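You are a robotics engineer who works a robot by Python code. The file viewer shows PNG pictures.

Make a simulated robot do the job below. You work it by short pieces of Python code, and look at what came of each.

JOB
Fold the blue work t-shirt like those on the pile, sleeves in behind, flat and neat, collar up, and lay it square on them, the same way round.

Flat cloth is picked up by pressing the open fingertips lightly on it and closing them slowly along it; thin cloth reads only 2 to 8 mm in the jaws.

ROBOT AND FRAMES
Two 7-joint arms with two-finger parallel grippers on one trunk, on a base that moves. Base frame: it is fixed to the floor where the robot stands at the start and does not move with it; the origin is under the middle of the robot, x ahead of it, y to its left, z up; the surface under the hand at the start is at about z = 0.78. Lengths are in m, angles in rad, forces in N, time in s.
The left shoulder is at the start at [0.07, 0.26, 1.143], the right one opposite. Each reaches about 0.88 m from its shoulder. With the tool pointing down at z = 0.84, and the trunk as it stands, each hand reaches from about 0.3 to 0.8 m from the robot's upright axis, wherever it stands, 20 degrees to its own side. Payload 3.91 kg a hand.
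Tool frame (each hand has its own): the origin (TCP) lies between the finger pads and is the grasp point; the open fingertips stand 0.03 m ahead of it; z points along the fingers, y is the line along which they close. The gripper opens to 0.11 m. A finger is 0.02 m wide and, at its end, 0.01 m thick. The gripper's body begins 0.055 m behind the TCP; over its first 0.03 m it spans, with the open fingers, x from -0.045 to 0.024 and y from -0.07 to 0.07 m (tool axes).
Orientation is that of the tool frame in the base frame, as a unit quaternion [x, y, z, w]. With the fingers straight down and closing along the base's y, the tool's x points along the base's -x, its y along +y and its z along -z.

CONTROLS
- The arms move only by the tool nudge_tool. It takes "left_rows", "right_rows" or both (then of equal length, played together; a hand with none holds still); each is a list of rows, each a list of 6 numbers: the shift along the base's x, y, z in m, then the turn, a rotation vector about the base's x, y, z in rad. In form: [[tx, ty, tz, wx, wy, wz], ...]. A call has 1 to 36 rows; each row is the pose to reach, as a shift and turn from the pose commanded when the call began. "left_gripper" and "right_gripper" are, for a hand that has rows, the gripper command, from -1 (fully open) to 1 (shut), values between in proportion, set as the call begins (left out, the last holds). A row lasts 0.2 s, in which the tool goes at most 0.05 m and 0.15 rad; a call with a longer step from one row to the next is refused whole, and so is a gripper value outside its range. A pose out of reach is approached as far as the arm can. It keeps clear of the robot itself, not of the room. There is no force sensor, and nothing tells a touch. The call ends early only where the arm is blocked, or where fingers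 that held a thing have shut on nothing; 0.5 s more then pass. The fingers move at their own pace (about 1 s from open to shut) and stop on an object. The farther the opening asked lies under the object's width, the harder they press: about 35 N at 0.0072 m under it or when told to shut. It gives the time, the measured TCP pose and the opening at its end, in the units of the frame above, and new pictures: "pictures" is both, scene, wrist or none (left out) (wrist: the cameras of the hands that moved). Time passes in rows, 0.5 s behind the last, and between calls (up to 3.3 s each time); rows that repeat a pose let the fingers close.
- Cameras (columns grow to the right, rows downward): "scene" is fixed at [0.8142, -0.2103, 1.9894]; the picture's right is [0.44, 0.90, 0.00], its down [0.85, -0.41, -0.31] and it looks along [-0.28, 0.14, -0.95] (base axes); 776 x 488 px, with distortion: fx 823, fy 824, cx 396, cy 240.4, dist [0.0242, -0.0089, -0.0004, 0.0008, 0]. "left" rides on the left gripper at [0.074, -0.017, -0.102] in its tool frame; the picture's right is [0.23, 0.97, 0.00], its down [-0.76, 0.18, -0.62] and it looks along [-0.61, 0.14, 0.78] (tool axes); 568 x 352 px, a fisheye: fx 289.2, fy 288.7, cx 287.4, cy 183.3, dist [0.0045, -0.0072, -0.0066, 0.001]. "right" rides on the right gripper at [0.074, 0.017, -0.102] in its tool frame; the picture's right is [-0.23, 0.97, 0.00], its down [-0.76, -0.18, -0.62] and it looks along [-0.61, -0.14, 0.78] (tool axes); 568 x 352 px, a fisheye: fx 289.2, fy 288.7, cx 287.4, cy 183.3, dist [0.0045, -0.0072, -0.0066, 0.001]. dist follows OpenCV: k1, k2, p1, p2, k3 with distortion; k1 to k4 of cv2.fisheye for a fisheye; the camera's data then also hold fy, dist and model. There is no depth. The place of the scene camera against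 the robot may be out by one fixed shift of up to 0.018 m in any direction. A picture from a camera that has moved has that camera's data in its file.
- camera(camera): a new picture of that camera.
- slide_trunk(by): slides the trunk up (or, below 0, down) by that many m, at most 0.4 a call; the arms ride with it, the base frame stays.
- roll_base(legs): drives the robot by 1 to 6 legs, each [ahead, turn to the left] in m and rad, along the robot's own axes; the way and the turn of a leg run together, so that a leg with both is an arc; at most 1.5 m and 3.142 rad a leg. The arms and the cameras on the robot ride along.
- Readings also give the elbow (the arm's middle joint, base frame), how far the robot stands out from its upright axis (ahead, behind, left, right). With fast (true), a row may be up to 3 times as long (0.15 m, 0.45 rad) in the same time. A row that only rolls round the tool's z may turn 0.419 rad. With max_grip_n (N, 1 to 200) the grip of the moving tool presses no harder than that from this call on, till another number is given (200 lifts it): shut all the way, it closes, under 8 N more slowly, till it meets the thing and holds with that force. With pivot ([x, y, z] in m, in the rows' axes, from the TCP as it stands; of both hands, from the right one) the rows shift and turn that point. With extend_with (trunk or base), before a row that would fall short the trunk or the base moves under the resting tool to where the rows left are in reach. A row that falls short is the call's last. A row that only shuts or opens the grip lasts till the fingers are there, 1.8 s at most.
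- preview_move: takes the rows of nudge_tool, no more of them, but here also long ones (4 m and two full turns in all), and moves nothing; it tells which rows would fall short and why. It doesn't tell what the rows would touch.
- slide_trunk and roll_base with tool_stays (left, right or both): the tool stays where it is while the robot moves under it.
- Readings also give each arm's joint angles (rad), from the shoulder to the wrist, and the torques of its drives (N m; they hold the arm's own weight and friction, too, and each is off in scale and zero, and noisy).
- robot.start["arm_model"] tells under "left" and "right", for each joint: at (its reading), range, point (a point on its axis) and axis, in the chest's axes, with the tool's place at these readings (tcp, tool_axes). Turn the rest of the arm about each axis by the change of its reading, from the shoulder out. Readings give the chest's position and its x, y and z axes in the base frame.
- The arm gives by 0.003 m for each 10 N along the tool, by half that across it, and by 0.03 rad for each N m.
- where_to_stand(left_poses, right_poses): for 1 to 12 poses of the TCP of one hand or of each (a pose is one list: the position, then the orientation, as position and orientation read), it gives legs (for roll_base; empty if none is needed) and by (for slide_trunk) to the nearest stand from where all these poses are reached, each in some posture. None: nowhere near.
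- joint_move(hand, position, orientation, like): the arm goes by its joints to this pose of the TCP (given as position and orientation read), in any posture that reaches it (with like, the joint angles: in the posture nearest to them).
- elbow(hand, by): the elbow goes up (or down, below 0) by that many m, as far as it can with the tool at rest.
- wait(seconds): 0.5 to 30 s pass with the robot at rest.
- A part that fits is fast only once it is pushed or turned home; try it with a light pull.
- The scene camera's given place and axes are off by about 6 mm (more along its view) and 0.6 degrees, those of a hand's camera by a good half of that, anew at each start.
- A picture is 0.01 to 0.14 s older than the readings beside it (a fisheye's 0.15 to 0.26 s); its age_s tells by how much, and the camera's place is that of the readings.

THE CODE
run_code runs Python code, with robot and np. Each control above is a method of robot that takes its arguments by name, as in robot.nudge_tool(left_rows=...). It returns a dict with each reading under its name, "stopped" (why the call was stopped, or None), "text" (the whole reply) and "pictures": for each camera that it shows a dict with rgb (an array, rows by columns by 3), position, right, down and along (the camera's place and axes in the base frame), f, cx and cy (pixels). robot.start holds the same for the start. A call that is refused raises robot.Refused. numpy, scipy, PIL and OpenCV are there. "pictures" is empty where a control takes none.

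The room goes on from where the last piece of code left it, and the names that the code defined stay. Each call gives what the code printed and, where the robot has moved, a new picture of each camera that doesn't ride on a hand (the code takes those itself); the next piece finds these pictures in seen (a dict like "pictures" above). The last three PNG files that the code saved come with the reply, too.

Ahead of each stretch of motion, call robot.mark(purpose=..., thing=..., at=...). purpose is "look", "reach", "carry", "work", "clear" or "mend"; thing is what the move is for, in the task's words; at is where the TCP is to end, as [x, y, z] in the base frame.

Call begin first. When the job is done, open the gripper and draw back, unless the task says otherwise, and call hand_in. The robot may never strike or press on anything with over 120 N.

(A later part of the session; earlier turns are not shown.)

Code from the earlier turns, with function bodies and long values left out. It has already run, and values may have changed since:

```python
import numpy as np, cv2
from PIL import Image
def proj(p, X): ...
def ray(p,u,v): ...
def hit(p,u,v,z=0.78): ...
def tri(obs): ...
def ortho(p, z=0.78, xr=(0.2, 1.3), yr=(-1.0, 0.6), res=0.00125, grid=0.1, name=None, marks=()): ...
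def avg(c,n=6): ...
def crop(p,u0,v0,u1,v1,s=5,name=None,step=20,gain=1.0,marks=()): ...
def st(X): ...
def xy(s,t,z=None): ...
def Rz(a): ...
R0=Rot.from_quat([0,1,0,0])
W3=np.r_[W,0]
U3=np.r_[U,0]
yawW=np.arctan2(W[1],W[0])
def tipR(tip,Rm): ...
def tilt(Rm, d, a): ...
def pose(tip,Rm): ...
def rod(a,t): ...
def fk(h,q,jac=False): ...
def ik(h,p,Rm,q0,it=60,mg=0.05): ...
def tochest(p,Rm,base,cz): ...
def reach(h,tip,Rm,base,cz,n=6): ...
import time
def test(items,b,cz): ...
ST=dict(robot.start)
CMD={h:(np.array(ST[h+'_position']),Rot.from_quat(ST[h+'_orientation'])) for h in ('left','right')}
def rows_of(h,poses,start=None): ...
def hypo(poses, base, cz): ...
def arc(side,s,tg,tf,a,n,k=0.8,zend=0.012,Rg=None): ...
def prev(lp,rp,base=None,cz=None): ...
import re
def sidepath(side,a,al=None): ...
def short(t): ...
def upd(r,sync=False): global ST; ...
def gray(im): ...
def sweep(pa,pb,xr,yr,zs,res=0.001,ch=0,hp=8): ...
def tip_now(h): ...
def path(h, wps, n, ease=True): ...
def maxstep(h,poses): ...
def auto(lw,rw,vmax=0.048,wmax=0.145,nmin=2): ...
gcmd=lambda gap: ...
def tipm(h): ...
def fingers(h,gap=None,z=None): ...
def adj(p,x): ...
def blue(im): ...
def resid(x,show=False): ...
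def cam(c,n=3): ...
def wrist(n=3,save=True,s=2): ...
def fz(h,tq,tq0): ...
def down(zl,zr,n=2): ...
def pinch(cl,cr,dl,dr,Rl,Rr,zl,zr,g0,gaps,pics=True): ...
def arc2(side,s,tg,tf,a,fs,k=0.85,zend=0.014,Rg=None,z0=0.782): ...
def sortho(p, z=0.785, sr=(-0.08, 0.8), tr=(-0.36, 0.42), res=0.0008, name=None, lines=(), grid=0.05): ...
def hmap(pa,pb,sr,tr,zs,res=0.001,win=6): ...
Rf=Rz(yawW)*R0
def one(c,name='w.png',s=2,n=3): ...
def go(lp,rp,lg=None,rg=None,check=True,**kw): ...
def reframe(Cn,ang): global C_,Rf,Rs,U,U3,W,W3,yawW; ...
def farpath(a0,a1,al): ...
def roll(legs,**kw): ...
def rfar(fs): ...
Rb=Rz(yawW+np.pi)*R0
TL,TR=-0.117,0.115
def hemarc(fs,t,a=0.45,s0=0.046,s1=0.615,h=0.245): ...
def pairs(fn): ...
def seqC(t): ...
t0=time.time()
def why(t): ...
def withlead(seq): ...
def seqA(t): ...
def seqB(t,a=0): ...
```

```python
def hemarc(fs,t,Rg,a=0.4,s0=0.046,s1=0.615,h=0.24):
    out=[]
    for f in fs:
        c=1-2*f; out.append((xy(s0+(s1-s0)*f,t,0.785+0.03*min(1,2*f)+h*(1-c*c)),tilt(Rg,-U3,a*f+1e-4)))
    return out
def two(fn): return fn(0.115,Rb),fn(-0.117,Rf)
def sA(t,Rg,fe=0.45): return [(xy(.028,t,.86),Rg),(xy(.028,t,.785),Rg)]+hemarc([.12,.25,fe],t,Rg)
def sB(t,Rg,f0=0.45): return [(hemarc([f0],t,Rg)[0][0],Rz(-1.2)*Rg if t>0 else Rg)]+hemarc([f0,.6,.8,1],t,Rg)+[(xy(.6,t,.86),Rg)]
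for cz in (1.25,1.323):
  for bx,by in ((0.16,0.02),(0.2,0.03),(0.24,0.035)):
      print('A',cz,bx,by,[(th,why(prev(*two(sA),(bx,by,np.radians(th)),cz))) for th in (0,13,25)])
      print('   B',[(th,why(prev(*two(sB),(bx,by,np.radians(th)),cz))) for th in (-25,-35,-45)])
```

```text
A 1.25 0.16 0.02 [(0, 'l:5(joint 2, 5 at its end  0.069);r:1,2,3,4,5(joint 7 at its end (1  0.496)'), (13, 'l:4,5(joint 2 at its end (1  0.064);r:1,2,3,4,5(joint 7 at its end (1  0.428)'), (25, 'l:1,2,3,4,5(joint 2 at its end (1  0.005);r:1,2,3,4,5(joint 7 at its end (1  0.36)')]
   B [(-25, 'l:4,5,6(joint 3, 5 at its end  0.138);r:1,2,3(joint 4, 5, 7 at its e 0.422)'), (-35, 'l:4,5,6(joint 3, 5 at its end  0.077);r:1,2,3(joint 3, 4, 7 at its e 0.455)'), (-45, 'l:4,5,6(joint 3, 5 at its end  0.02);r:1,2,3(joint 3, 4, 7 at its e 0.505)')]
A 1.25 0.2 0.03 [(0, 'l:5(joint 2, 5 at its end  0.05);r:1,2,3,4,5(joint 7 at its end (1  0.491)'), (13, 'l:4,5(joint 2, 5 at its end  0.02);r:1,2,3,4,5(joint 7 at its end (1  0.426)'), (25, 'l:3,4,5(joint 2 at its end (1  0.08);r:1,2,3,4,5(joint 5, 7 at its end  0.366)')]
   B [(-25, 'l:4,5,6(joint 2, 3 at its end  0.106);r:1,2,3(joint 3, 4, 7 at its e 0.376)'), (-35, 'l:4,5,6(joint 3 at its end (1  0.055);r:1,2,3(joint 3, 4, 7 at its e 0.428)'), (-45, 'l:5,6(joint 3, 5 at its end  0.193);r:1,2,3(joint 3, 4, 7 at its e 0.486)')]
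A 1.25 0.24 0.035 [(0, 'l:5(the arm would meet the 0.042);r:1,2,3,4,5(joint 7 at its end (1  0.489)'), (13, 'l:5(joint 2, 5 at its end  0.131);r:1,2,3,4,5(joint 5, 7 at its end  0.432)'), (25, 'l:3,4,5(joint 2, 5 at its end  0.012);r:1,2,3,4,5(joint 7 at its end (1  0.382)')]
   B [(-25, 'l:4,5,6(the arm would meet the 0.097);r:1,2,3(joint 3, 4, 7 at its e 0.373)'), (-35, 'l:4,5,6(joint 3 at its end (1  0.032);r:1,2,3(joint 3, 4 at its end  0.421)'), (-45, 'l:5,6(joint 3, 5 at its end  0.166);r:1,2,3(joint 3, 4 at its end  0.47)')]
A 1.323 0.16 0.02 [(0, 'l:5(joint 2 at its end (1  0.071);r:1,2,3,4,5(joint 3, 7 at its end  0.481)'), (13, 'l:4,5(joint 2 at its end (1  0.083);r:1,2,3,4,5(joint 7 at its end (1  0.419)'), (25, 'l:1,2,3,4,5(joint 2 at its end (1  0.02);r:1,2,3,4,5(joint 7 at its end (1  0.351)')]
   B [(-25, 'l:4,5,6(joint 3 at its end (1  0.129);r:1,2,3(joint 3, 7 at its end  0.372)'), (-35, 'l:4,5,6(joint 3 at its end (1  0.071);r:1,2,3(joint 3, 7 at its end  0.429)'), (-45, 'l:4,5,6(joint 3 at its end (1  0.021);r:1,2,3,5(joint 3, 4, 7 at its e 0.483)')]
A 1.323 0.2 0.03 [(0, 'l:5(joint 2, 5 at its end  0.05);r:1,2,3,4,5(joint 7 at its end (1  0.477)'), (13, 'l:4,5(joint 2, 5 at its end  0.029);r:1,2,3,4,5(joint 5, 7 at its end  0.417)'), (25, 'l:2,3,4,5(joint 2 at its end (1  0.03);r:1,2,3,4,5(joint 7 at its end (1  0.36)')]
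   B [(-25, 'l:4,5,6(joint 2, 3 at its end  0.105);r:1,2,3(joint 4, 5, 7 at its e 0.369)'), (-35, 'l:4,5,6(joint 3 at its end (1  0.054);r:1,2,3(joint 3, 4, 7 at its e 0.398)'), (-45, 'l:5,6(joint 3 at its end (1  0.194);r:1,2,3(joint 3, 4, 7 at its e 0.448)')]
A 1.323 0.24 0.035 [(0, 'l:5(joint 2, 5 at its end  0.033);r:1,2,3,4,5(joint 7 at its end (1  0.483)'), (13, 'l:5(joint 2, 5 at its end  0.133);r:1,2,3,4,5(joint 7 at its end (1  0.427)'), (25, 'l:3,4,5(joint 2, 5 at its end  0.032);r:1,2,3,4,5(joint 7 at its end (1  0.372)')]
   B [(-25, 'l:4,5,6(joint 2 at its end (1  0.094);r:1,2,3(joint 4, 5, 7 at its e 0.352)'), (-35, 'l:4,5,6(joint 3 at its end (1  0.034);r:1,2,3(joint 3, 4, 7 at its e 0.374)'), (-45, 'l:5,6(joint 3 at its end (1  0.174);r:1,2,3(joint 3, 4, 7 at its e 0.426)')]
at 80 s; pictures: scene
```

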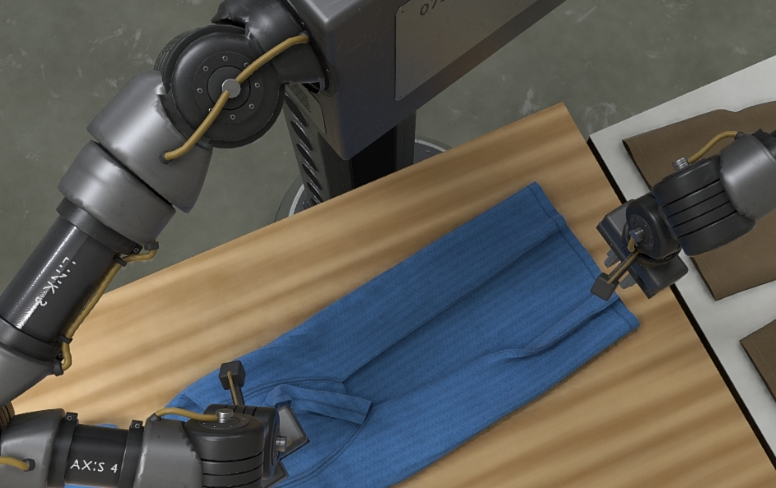

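```python
def okmap(h,z,cz,Rm,xs,ys):
    print(h,'z',z,'cz',cz,'  y:',' '.join(f'{y:5.2f}' for y in ys))
    for x_ in xs:
        print(f'                 x={x_:4.2f}  ',' '.join('    #' if reach(h,np.array([x_,y,z]),Rm,(0,0,0),cz,n=3)[1]<0.002 else '    .' for y in ys))
Rt=Rz(2.6)*R0
xs=np.arange(0.75,0.2,-0.05); ys=np.arange(0.3,-0.36,-0.05)
for cz in (1.2,1.323):
    okmap('left',0.785,cz,Rt,xs,ys); okmap('left',1.05,cz,Rt,xs,ys)
```

```text
left z 0.785 cz 1.2   y:  0.30  0.25  0.20  0.15  0.10  0.05  0.00 -0.05 -0.10 -0.15 -0.20 -0.25 -0.30 -0.35
                 x=0.75       .     .     .     .     .     .     .     .     .     .     .     .     .     .
                 x=0.70       #     #     .     .     .     .     .     .     .     .     .     .     .     .
                 x=0.65       #     #     #     #     #     #     .     .     .     .     .     .     .     .
                 x=0.60       #     #     #     #     #     #     #     .     .     .     .     .     .     .
                 x=0.55       #     #     #     #     #     #     #     #     .     .     .     .     .     .
                 x=0.50       #     #     #     #     #     #     #     #     #     .     .     .     .     .
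                 x=0.45       #     #     #     #     #     #     #     #     #     .     .     .     .     .
                 x=0.40       #     #     #     #     #     #     #     #     #     .     .     .     .     .
                 x=0.35       #     #     #     #     #     #     #     #     #     .     .     .     .     .
                 x=0.30       #     #     #     #     #     #     #     #     #     .     .     .     .     .
                 x=0.25       .     .     .     .     #     #     #     #     .     .     .     .     .     .
left z 1.05 cz 1.2   y:  0.30  0.25  0.20  0.15  0.10  0.05  0.00 -0.05 -0.10 -0.15 -0.20 -0.25 -0.30 -0.35
                 x=0.75       .     .     .     .     .     .     .     .     .     .     .     .     .     .
                 x=0.70       .     .     .     .     .     .     .     .     .     .     .     .     .     .
                 x=0.65       #     #     #     #     #     #     .     .     .     .     .     .     .     .
                 x=0.60       #     #     #     #     #     #     #     .     .     .     .     .     .     .
                 x=0.55       #     #     #     #     #     #     #     #     .     .     .     .     .     .
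                 x=0.50       #     #     #     #     #     #     #     #     #     .     .     .     .     .
                 x=0.45       #     #     #     #     #     #     #     #     #     .     .     .     .     .
                 x=0.40       #     #     #     #     #     #     #     #     #     .     .     .     .     .
                 x=0.35       .     .     #     #     #     #     #     #     #     .     .     .     .     .
                 x=0.30       .     .     .     .     .     #     #     #     #     .     .     .     .     .
                 x=0.25       .     .     .     .     .     .     #     #     #     .     .     .     .     .
left z 0.785 cz 1.323   y:  0.30  0.25  0.20  0.15  0.10  0.05  0.00 -0.05 -0.10 -0.15 -0.20 -0.25 -0.30 -0.35
                 x=0.75       .     .     .     .     .     .     .     .     .     .     .     .     .     .
                 x=0.70       .     .     .     .     .     .     .     .     .     .     .     .     .     .
                 x=0.65       #     #     #     .     .     .     .     .     .     .     .     .     .     .
                 x=0.60       #     #     #     #     #     #     .     .     .     .     .     .     .     .
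                 x=0.55       #     #     #     #     #     #     #     .     .     .     .     .     .     .
                 x=0.50       #     #     #     #     #     #     #     #     .     .     .     .     .     .
                 x=0.45       #     #     #     #     #     #     #     #     #     .     .     .     .     .
                 x=0.40       #     #     #     #     #     #     #     #     #     .     .     .     .     .
                 x=0.35       #     #     #     #     #     #     #     #     #     .     .     .     .     .
                 x=0.30       #     #     #     #     #     #     #     #     #     .     .     .     .     .
                 x=0.25       #     #     #     #     #     #     #     #     #     .     .     .     .     .
left z 1.05 cz 1.323   y:  0.30  0.25  0.20  0.15  0.10  0.05  0.00 -0.05 -0.10 -0.15 -0.20 -0.25 -0.30 -0.35
                 x=0.75       .     .     .     .     .     .     .     .     .     .     .     .     .     .
                 x=0.70       #     #     #     #     .     .     .     .     .     .     .     .     .     .
                 x=0.65       #     #     #     #     #     #     #     .     .     .     .     .     .     .
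                 x=0.60       #     #     #     #     #     #     #     #     .     .     .     .     .     .
                 x=0.55       #     #     #     #     #     #     #     #     .     .     .     .     .     .
                 x=0.50       #     #     #     #     #     #     #     #     #     .     .     .     .     .
                 x=0.45       #     #     #     #     #     #     #     #     #     .     .     .     .     .
                 x=0.40       #     #     #     #     #     #     #     #     #     .     .     .     .     .
                 x=0.35       .     .     .     #     #     #     #     #     #     .     .     .     .     .
                 x=0.30       .     .     .     .     .     #     #     #     #     .     .     .     .     .
                 x=0.25       .     .     .     .     .     .     #     #     .     .     .     .     .     .
at 80 s; pictures: none, as the robot has not moved
```

```python
def hp(s,t,Rg=None,b=0.0,a=0.0,h=0.24,s0=0.046,s1=0.615):
    f=np.clip((s-s0)/(s1-s0),0,1); c=1-2*f
    Rm=tilt(tilt(Rb,-U3,a+1e-5),W3,b+1e-5)
    return (xy(s,t,0.785+0.03*min(1,2*f)+h*(1-c*c)),Rm)
def lead(lp,rp):
    # bring the hands from where they stand to the segment's start by a way like the real one
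    return [(lp[0][0]+[0,0,0.03],Rz(-0.6)*lp[0][1])]+lp,[(rp[0][0]+[0,0,0.03],Rz(-1.3)*rp[0][1])]+rp
def seg(ss,bl=0,br=0,a=0):
    return lead([hp(s,TL,b=bl,a=a) for s in ss],[hp(s,TR,b=br,a=a) for s in ss])
for cz in (1.22,1.28):
  for bx,by in ((0.2,-0.22),(0.2,-0.27),(0.16,-0.24)):
    print(cz,bx,by)
    print('  1',[(th,why(prev(*seg([.028,.1,.17,.24],br=0.2),(bx,by,np.radians(th)),cz))) for th in (48,56)])
    print('  2',[(th,why(prev(*seg([.24,.32,.4,.45]),(bx,by,np.radians(th)),cz))) for th in (18,26)])
    print('  3',[(th,why(prev(*seg([.45,.5,.56,.615]),(bx,by,np.radians(th)),cz))) for th in (-12,-5,3)])
```

```text
1.22 0.2 -0.22
  1 [(48, 'r:1,2(joint 3 at its end (1  0.031)'), (56, 'l:5(joint 2 at its end (1  0.01)')]
  2 [(18, 'OK'), (26, 'l:5(the arm would meet the 0.038)')]
  3 [(-12, 'r:1,2(joint 2 at its end (1  0.021)'), (-5, 'l:5(joint 2, 5 at its end  0.011);r:2,3,4,5(joint 5, 7 at its end  0.016)'), (3, 'l:4,5(joint 2, 5 at its end  0.009);r:2,3,4,5(joint 5, 7 at its end  0.018)')]
1.22 0.2 -0.27
  1 [(48, 'r:1,2(joint 3 at its end (1  0.079)'), (56, 'r:1,2(joint 3 at its end (1  0.037)')]
  2 [(18, 'r:1,2(the arm would meet the 0.017)'), (26, 'OK')]
  3 [(-12, 'l:4,5(the arm would meet the 0.02);r:1,2,3,4,5(the arm would meet the 0.06)'), (-5, 'r:1,2(joint 2 at its end (1  0.011)'), (3, 'l:5(joint 2, 5 at its end  0.012);r:2,3,4,5(joint 5, 7 at its end  0.017)')]
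1.22 0.16 -0.24
  1 [(48, 'r:1,2(joint 3 at its end (1  0.068)'), (56, 'l:5(joint 2, 5 at its end  0.036);r:1,2(joint 3 at its end (1  0.026)')]
  2 [(18, 'r:1,2(the arm would meet the 0.006)'), (26, 'l:5(joint 2 at its end (1  0.018)')]
  3 [(-12, 'l:4(the arm would meet the 0.044);r:1,2,3,4(joint 2 at its end (1  0.064)'), (-5, 'r:1,2(the arm would meet the 0.014)'), (3, 'l:5(joint 2, 5 at its end  0.066);r:2,3,4,5(joint 5, 7 at its end  0.016)')]
1.28 0.2 -0.22
  1 [(48, 'r:1,2(joint 3 at its end (1  0.046)'), (56, 'l:5(joint 2, 5 at its end  0.013);r:1(joint 3 at its end (1  0.006)')]
  2 [(18, 'OK'), (26, 'l:5(joint 2, 5 at its end  0.038)')]
  3 [(-12, 'l:4,5(the arm would meet the 0.078);r:1,2,3,4,5(joint 2 at its end (1  0.012)'), (-5, 'l:5(the arm would meet the 0.013);r:2,3,4,5(joint 5, 7 at its end  0.016)'), (3, 'l:4,5(joint 2, 5 at its end  0.009);r:2,3,4,5(joint 5, 7 at its end  0.017)')]
1.28 0.2 -0.27
  1 [(48, 'r:1,2,3(joint 3 at its end (1  0.093)'), (56, 'r:1,2(joint 3 at its end (1  0.053)')]
  2 [(18, 'r:1,2(joint 2 at its end (1  0.008)'), (26, 'OK')]
  3 [(-12, 'l:5(the arm would meet the 0.102);r:1,2,3,4,5(joint 2 at its end (1  0.051)'), (-5, 'r:2,3,4,5(joint 2, 5, 7 at its e 0.016)'), (3, 'l:5(the arm would meet the 0.017);r:2,3,4,5(joint 5, 7 at its end  0.017)')]
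1.28 0.16 -0.24
  1 [(48, 'r:1,2(joint 3 at its end (1  0.081)'), (56, 'l:5(joint 2, 5 at its end  0.045);r:1,2(joint 3 at its end (1  0.04)')]
  2 [(18, 'OK'), (26, 'l:5(joint 2, 5 at its end  0.021)')]
  3 [(-12, 'r:1,2,3,4,5(joint 2 at its end (1  0.057)'), (-5, 'l:3(the arm would meet the 0.044);r:1,2,3,4,5(joint 2 at its end (1  0.005)'), (3, 'l:5(joint 2, 5 at its end  0.066);r:2,3,4,5(joint 5, 7 at its end  0.016)')]
at 80 s; pictures: scene
```

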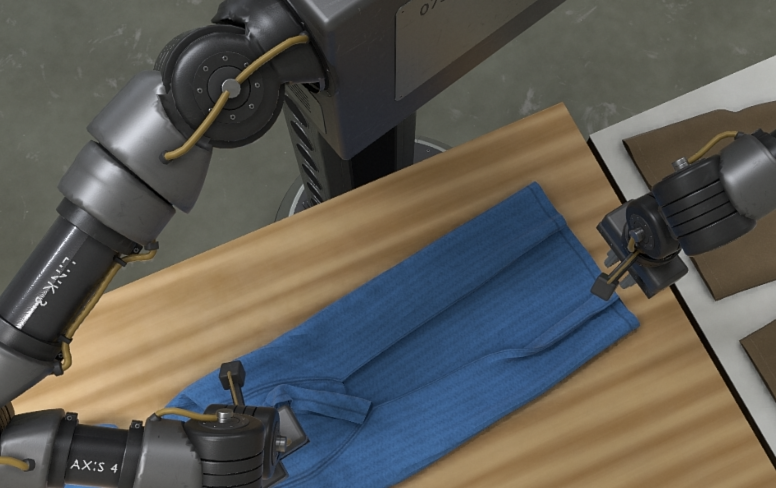

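```python
def hq(s,z,t,b=0.0,a=0.0): return (xy(s,t,z),tilt(tilt(Rb,-U3,a+1e-5),W3,b+1e-5))
def seg2(pts,bl=0,br=0): return lead([hq(s,z,TL,bl,a) for s,z,a in pts],[hq(s,z,TR,br,a) for s,z,a in pts])
p1=[(.028,.83,0),(.028,.78,0),(.05,.95,0.1),(.06,1.08,0.1),(.15,1.05,0),(.24,1.01,0)]
p2=[(.24,1.01,0),(.33,.95,0),(.40,.88,0),(.45,.81,0),(.45,.87,0)]
for cz in (1.25,1.323):
  for bx,by in ((0.195,-0.14),(0.195,-0.17),(0.195,-0.2)):
    print(cz,bx,by)
    print('  1',[(th,why(prev(*seg2(p1,br=0.3),(bx,by,np.radians(th)),cz))) for th in (38,44,50)])
    print('  2',[(th,why(prev(*seg2(p2),(bx,by,np.radians(th)),cz))) for th in (2,8,14)])
```

```text
1.25 0.195 -0.14
  1 [(38, 'r:1,2(joint 2, 3 at its end  0.029)'), (44, 'l:7(joint 2 at its end (1  0.012)'), (50, 'l:7(joint 2 at its end (1  0.049)')]
  2 [(2, 'r:1,2,3,4,5,6(joint 2 at its end (1  0.01)'), (8, 'l:5,6(joint 2, 5 at its end  0.01);r:2,3,4,5,6(joint 5, 7 at its end  0.018)'), (14, 'l:5,6(joint 2, 5 at its end  0.081)')]
1.25 0.195 -0.17
  1 [(38, 'r:1,2(joint 2, 3 at its end  0.057)'), (44, 'r:1,2(joint 3 at its end (1  0.028)'), (50, 'l:7(joint 2 at its end (1  0.025)')]
  2 [(2, 'r:1,2,3(joint 2 at its end (1  0.036)'), (8, 'r:2,3,4,5,6(joint 2, 5, 7 at its e 0.017)'), (14, 'l:5,6(joint 2, 5 at its end  0.022)')]
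1.25 0.195 -0.2
  1 [(38, 'r:1,2,3(joint 2, 3 at its end  0.085)'), (44, 'r:1,2(joint 3 at its end (1  0.057)'), (50, 'r:1,2(joint 3 at its end (1  0.026)')]
  2 [(2, 'l:1,2,5,6(joint 3, 4 at its end  0.009);r:1,2,3,4,5,6(joint 2 at its end (1  0.061)'), (8, 'r:1,2(joint 2 at its end (1  0.02)'), (14, 'OK')]
1.323 0.195 -0.14
  1 [(38, 'r:1,2(joint 3 at its end (1  0.048)'), (44, 'l:7(joint 2, 5 at its end  0.014);r:1,2(joint 3 at its end (1  0.018)'), (50, 'l:7(joint 2, 5 at its end  0.056)')]
  2 [(2, 'r:1,2,3,4,5,6(joint 2 at its end (1  0.005)'), (8, 'l:5,6(the arm would meet the 0.027);r:2,3,4,5,6(joint 5, 7 at its end  0.017)'), (14, 'l:5,6(the arm would meet the 0.077)')]
1.323 0.195 -0.17
  1 [(38, 'r:1,2,3(joint 3 at its end (1  0.075)'), (44, 'r:1,2(joint 3 at its end (1  0.046)'), (50, 'l:7(joint 2, 5 at its end  0.024);r:1,2(joint 3 at its end (1  0.016)')]
  2 [(2, 'r:1,2,3,4,5,6(joint 2 at its end (1  0.032)'), (8, 'r:2,3,4,5,6(joint 2, 5, 7 at its e 0.017)'), (14, 'l:5,6(the arm would meet the 0.035)')]
1.323 0.195 -0.2
  1 [(38, 'r:1,2,3,4(joint 2, 3 at its end  0.103)'), (44, 'r:1,2,3(joint 3 at its end (1  0.073)'), (50, 'r:1,2(joint 3 at its end (1  0.043)')]
  2 [(2, 'r:1,2,3,4,5,6(joint 2 at its end (1  0.06)'), (8, 'r:1,2,3,4,5,6(joint 2 at its end (1  0.016)'), (14, 'OK')]
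at 80 s; pictures: scene
```

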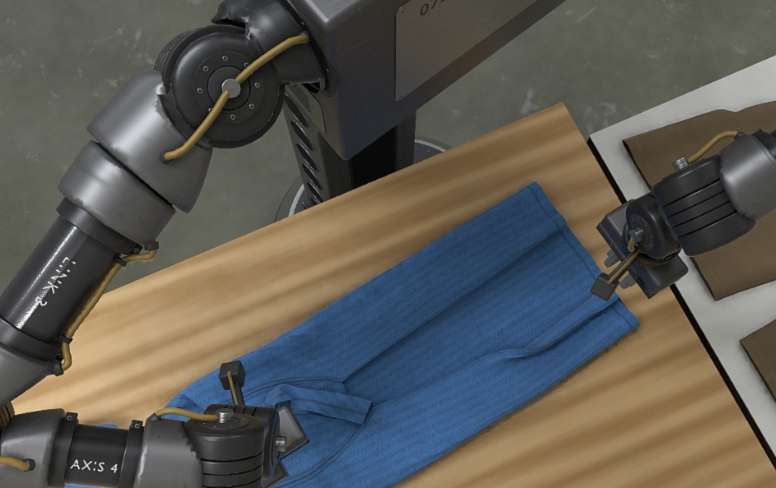

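```python
def rows_of(h,poses,start=None):
    p0,r0=start or CMD[h]; out=[]; last=np.zeros(3)
    for t,Rm in poses:
        v=(Rm*r0.inv()).as_rotvec(); n=np.linalg.norm(v)
        if n>1e-6:
            v2=v*(n-2*np.pi)/n
            if np.linalg.norm(v2-last)<np.linalg.norm(v-last): v=v2
        last=v; out.append([float(x_) for x_ in np.r_[tipR(t,Rm)-p0,v]])
    return out
def lead(lp,rp):
    mid=lambda p,k: (p[0]*0.5+0.5*xy(.2,0.0,p[0][2])+[0,0,0.02],Rz(k)*Rb)
    return [(lp[0][0]+[0,0,0.03],lp[0][1])]+lp,[(rp[0][0]+[-0.06,-0.06,0.03],Rz(-1.3)*Rb)]+rp
p1=[(.028,.83,0),(.028,.78,0),(.05,.95,0.0),(.05,1.13,0.0),(.11,1.09,0),(.19,1.04,0)]
p2=[(.19,1.04,0),(.27,.98,0),(.34,.90,0),(.40,.81,0),(.40,.87,0)]
for cz in (1.26,1.323):
  for bx,by in ((0.195,-0.09),(0.195,-0.12),(0.195,-0.15)):
    print(cz,bx,by)
    print('  1',[(th,why(prev(*seg2(p1,br=0.2),(bx,by,np.radians(th)),cz))) for th in (34,40,46)])
    print('  2',[(th,why(prev(*seg2(p2),(bx,by,np.radians(th)),cz))) for th in (0,6,12)])
```

```text
1.26 0.195 -0.09
  1 [(34, 'OK'), (40, 'OK'), (46, 'l:7(joint 2 at its end (1  0.022)')]
  2 [(0, 'r:2(the arm would meet the 0.023)'), (6, 'OK'), (12, 'l:5,6(joint 2, 5 at its end  0.061)')]
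1.26 0.195 -0.12
  1 [(34, 'OK'), (40, 'OK'), (46, 'OK')]
  2 [(0, 'l:1,2(joint 3, 4 at its end  0.01);r:2,3(the arm would meet the 0.053)'), (6, 'r:2(the arm would meet the 0.003)'), (12, 'l:6(joint 2, 5 at its end  0.03)')]
1.26 0.195 -0.15
  1 [(34, 'OK'), (40, 'OK'), (46, 'OK')]
  2 [(0, 'l:1,2,3(joint 3, 4 at its end  0.043);r:2,3(the arm would meet the 0.083)'), (6, 'r:2,3(the arm would meet the 0.033)'), (12, 'OK')]
1.323 0.195 -0.09
  1 [(34, 'OK'), (40, 'OK'), (46, 'l:7(joint 2, 5 at its end  0.024)')]
  2 [(0, 'r:2(joint 2 at its end (1  0.017)'), (6, 'l:5(the arm would meet the 0.014)'), (12, 'l:5,6(the arm would meet the 0.062)')]
1.323 0.195 -0.12
  1 [(34, 'OK'), (40, 'OK'), (46, 'OK')]
  2 [(0, 'l:1,2(joint 3, 4 at its end  0.007);r:2,3(joint 2, 5 at its end  0.045)'), (6, 'OK'), (12, 'l:5,6(the arm would meet the 0.021)')]
1.323 0.195 -0.15
  1 [(34, 'r:3(joint 2, 3 at its end  0.035)'), (40, 'OK'), (46, 'OK')]
  2 [(0, 'l:1,2(joint 4 at its end (1  0.028);r:2,3(joint 2, 5 at its end  0.075)'), (6, 'r:2,3(joint 2 at its end (1  0.029)'), (12, 'OK')]
at 80 s; pictures: scene
```

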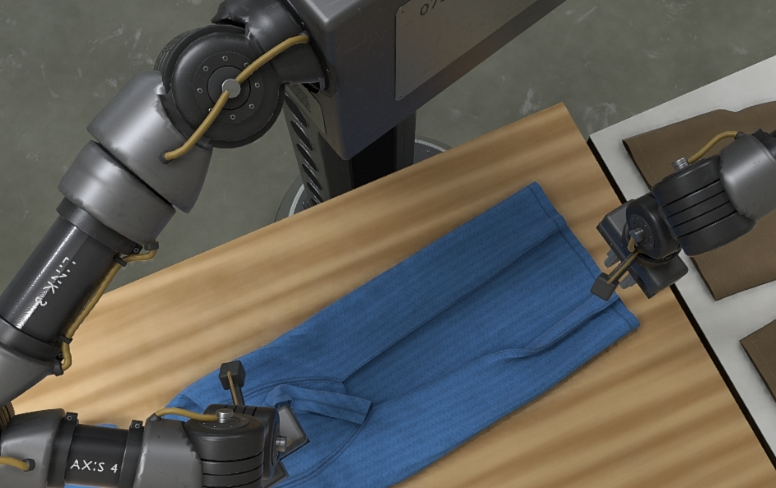

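```python
robot.mark(purpose='reach',thing='hem corners of the blue t-shirt',at=[float(v) for v in xy(.028,TR,0.81)])
r=roll([[-0.132,1.2],[-0.115,0.0],[0.0,-0.675]])
Q=wrist(); S16=cam('scene',6)
sortho(S16,z=0.79,sr=(-0.05,0.75),tr=(-0.2,0.2),res=0.0006,name='a.png',lines=(-.137,.137));
```

```text
base [0.2, -0.1565, 0.771] stopped None tips [0.436  0.1744 0.8988] [ 0.7196 -0.2637  0.899 ]
at 86 s; pictures: scene, w.png, a.png
```

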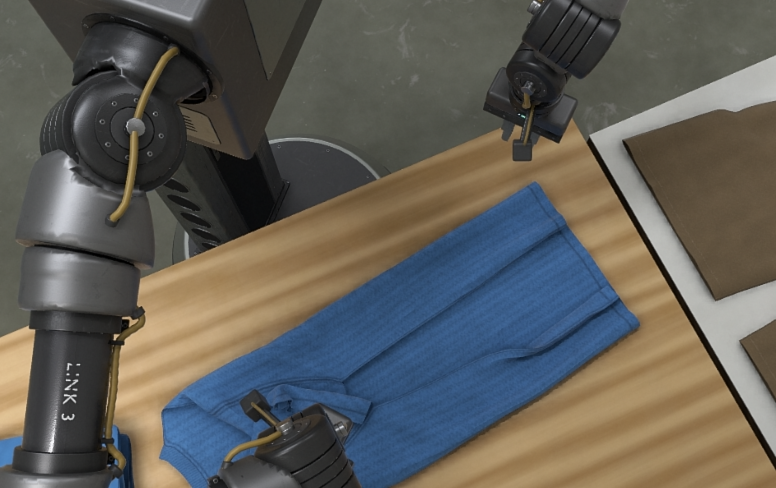

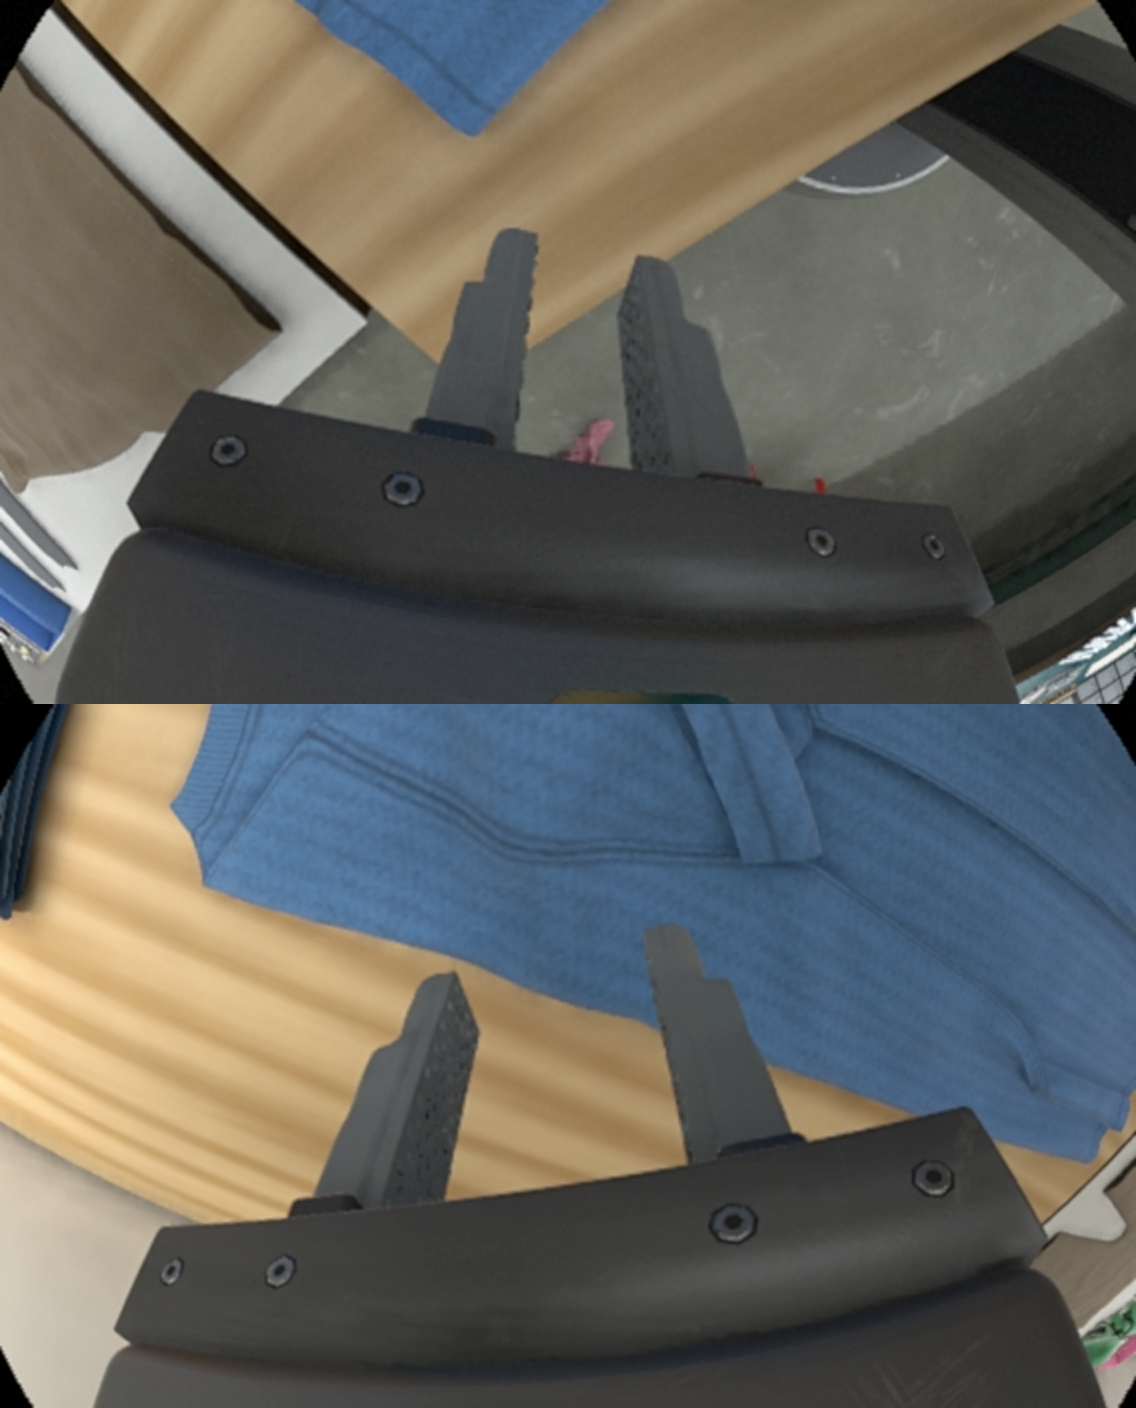

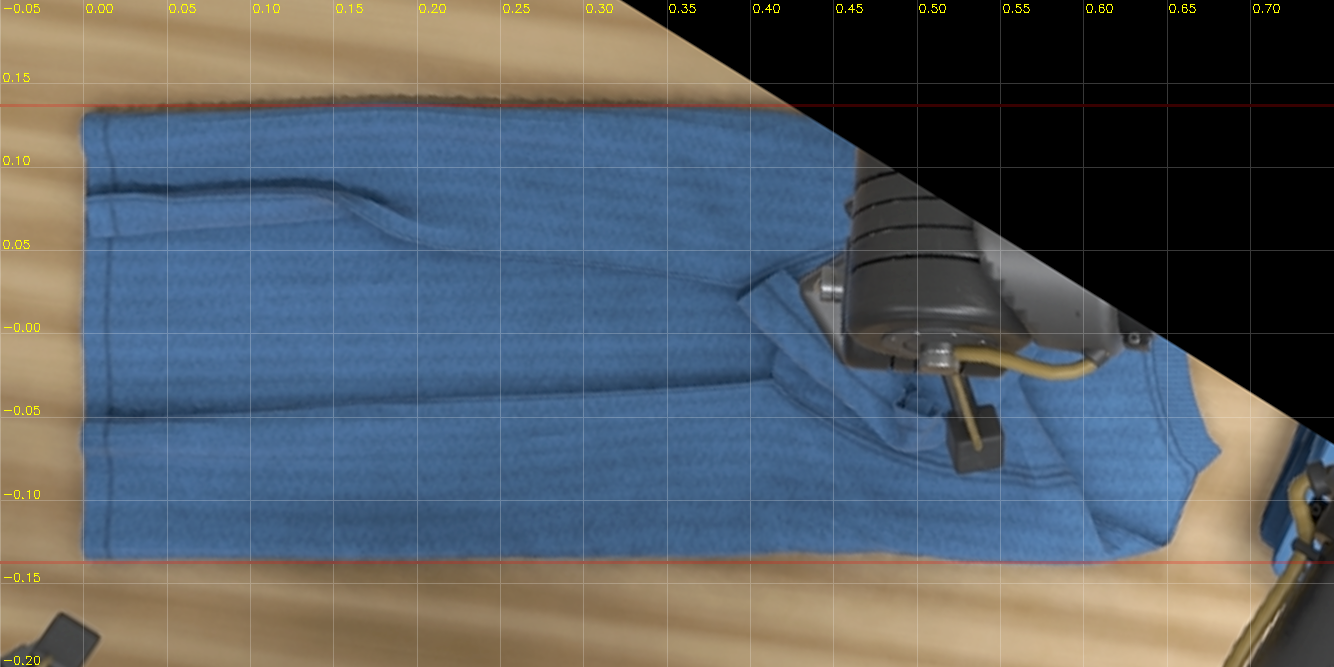

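```python
print(st(hit(Q['left'],236.5,67,0.786)),st(hit(Q['right'],85,50.5,0.783)),st(hit(Q['right'],102.5,90,0.785)))
print(st(hit(S16,534,181,0.786)))
TL,TR=-0.105,0.106
BR=0.15
lp,rp=auto([hq(.029,.83,TL),hq(.029,.805,TL)],[(xy(.25,.11,.88),Rz(-1.0)*Rb),hq(.04,.84,TR,BR),hq(.029,.805,TR,BR)])
ex=[(.029,.781,0),(.05,.95,0.0),(.05,1.13,0.0),(.11,1.09,0),(.19,1.04,0),(.22,1.02,0)]
print(len(lp),prev(lp+[hq(s,z,TL) for s,z,a in ex],rp+[hq(s,z,TR,BR) for s,z,a in ex]))
```

```text
[-0.0015 -0.1357] [0.6827 0.0822] [0.6579 0.1201]
[ 0.0004 -0.1366]
23 every row is in reach
at 86 s; pictures: scene
```

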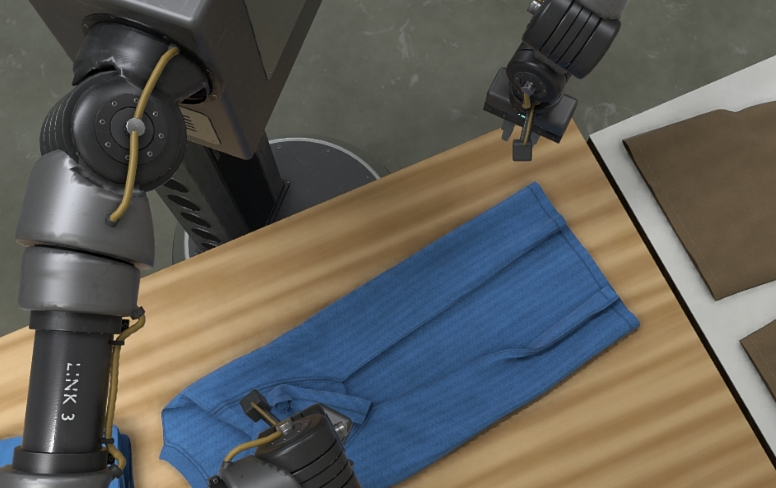

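```python
lp,rp=auto([hq(.029,.83,TL),hq(.029,.80,TL),hq(.029,.7815,TL)],[(xy(.25,.11,.88),Rz(-1.0)*Rb),hq(.04,.84,TR,BR),hq(.029,.805,TR,BR),hq(.029,.7825,TR,BR)])
r=go(lp,rp,0.042,0.042)
def shot(): return np.hstack([crop(cam(c,2),130,20,440,230,2,gain=1.3,step=1000) for c in ('left','right')])
ims=[shot()]
robot.mark(purpose='work',thing='pinch the hem corners of the blue t-shirt',at=[float(v) for v in xy(.046,TR,0.812)])
for s_,g in ((.036,0.029),(.042,0.018)):
    r=go([hq(s_,.7815,TL)],[hq(s_,.7825,TR,BR)],g,g); ims.append(shot())
Image.fromarray(np.vstack(ims)).save('p.png')
```

```text
left tip [0.5039 0.1767 0.7846] err mm [ 0.  -0.4  3.1] gap 0.0421 tq [18.7  -1.17  5.74  1.64  0.33  0.4   0.06]
right tip [0.7134 0.1994 0.7853] err mm [-0.4  0.3  2.8] gap 0.0425 tq [22.8  -0.59  3.58 -1.15  0.27  0.45 -0.1 ]
left tip [0.5042 0.1702 0.7845] err mm [-0.4 -0.   3. ] gap 0.0273 tq [17.17 -0.47  5.1   1.17  0.48  0.53 -0.02]
right tip [0.7141 0.1933 0.7853] err mm [-0.4  1.2  2.8] gap 0.0285 tq [23.    1.45  2.64 -2.58 -0.19  0.22 -0.13]
left tip [0.5052 0.1649 0.7849] err mm [-0.1  0.7  3.4] gap 0.0179 tq [16.74 -1.2   5.09  1.85  0.48  0.61 -0.03]
right tip [0.7144 0.1876 0.7852] err mm [-0.7  1.5  2.7] gap 0.0168 tq [22.74  0.66  2.75 -1.88 -0.51  0.33 -0.12]
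at 94 s; pictures: scene, p.png
```

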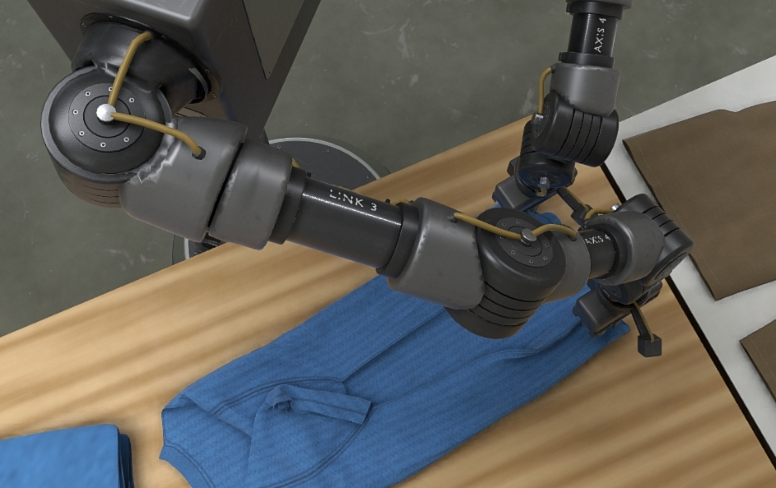

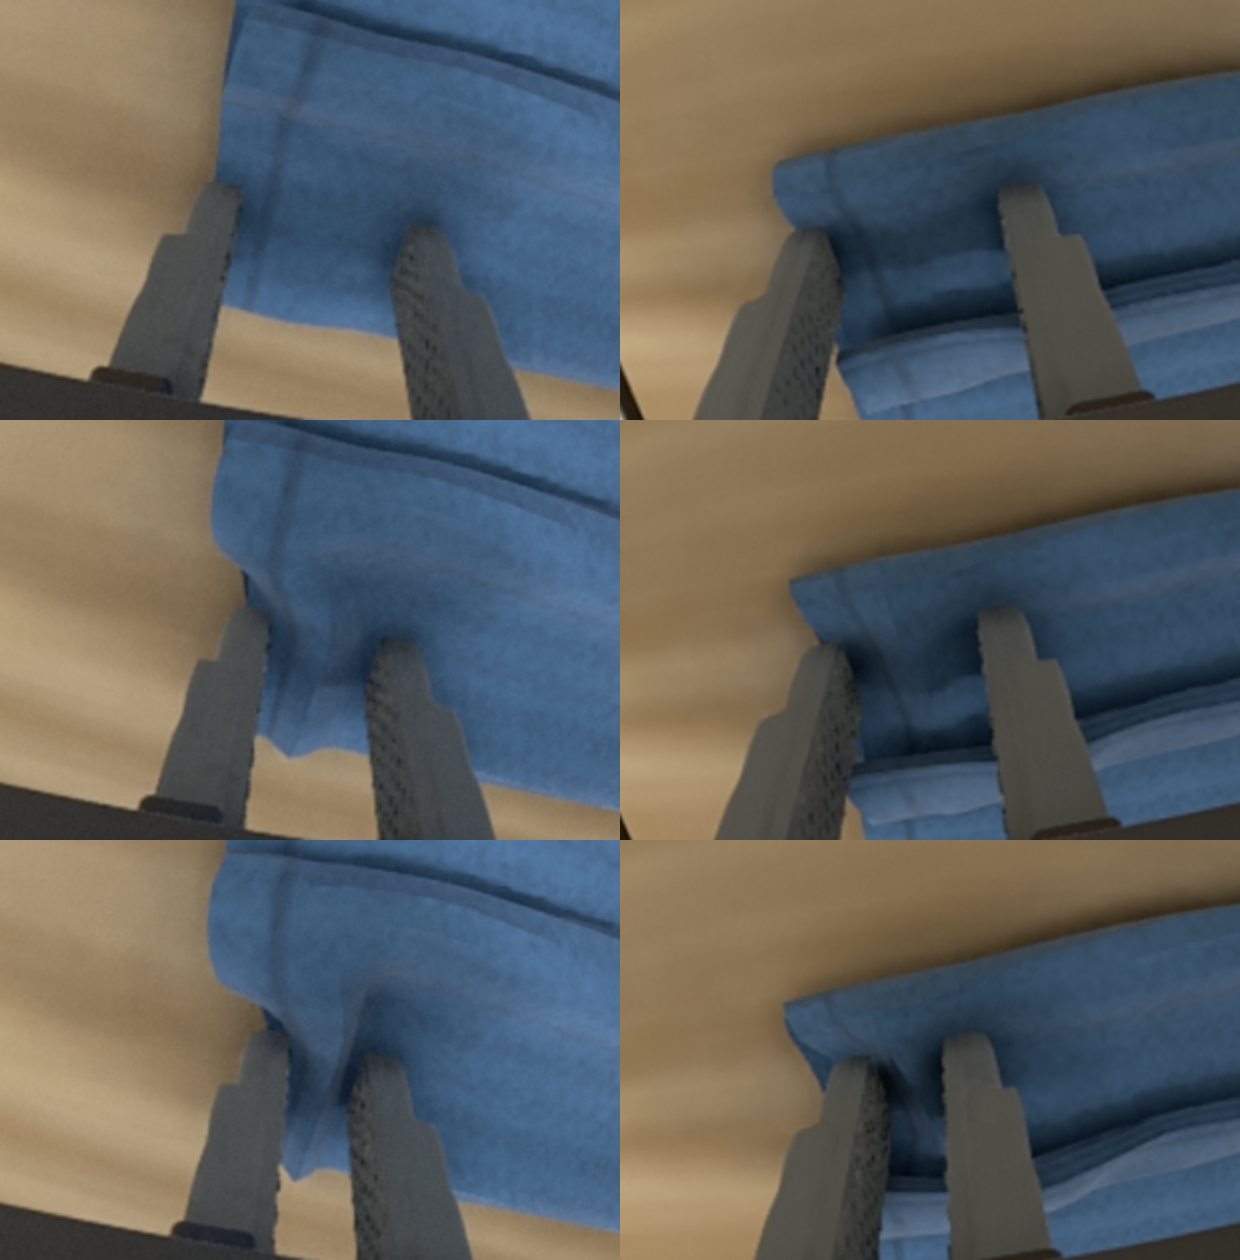

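```python
print(ST['clock'],st(tipm('left')),st(tipm('right')),ST['left_finger_gap'],ST['right_finger_gap'])
r=go([hq(.046,.7825,TL)],[hq(.046,.7835,TR,BR)],0,0)
Q=wrist()
```

```text
93.4 [ 0.0413 -0.105 ] [0.0404 0.1054] 0.0179 0.0168
left tip [0.5056 0.1603 0.7852] err mm [-0.1  0.1  2.7] gap 0.0078 tq [17.42 -0.59  5.29  1.26  0.41  0.47 -0.13]
right tip [0.7148 0.1835 0.7855] err mm [-0.8  1.4  2. ] gap 0.0059 tq [23.33  0.59  2.89 -2.4  -0.29  0.18 -0.2 ]
at 95 s; pictures: scene, w.png
```

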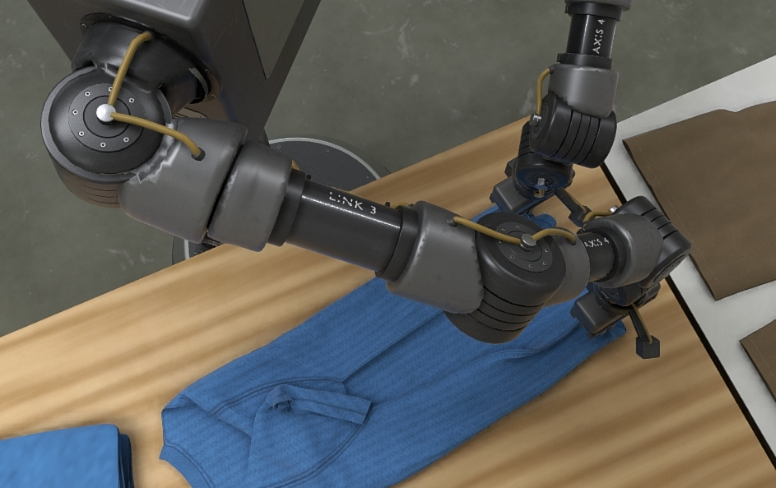

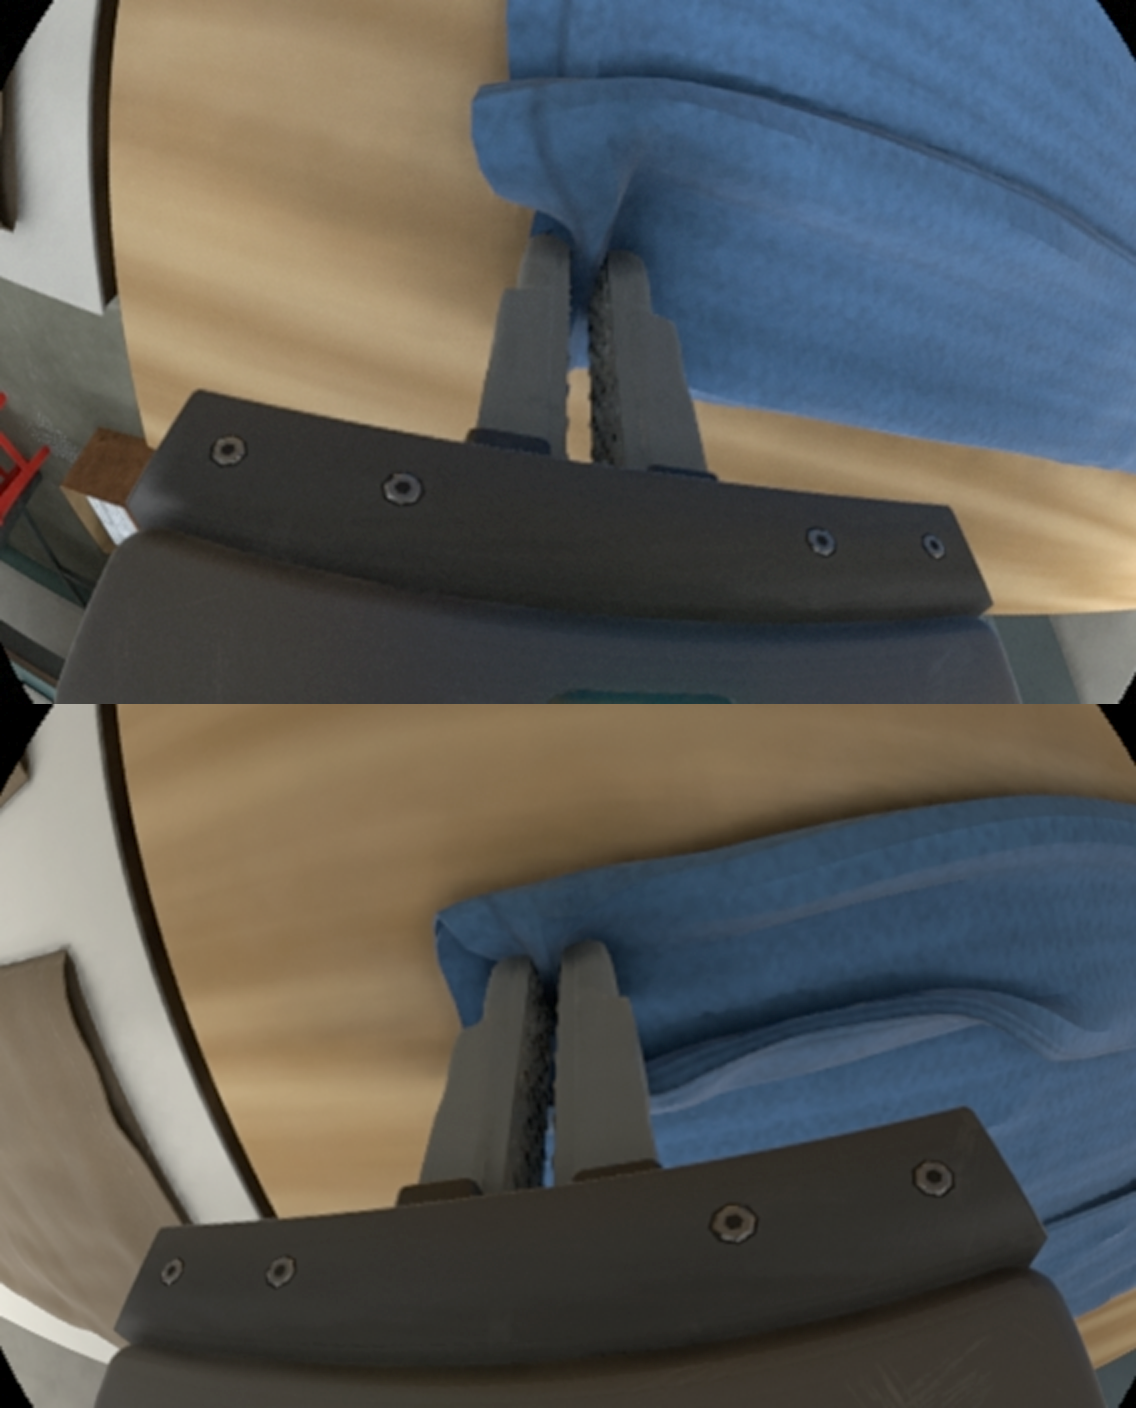

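```python
robot.mark(purpose='work',thing='fold the hem of the blue t-shirt up to the shoulders',at=[float(v) for v in xy(.40,TR,0.84)])
lp,rp=auto([hq(.05,.83,TL)],[hq(.05,.83,TR,BR)],vmax=0.02)
r=go(lp,rp); Q=wrist(); S17=cam('scene',5)
crop(S17,440,130,720,400,4,'a.png',gain=1.3);
```

```text
left tip [0.506  0.1559 0.8301] err mm [-0.1 -0.4  0.1] gap 0.0078 tq [20.94 -0.92  6.86  1.19  0.16  0.25 -0.11]
right tip [0.7161 0.1776 0.8299] err mm [ 0.1 -0.6 -0.1] gap 0.0035 tq [28.35  0.78  4.88 -2.44  0.11  0.04 -0.2 ]
at 97 s; pictures: scene, w.png, a.png
```

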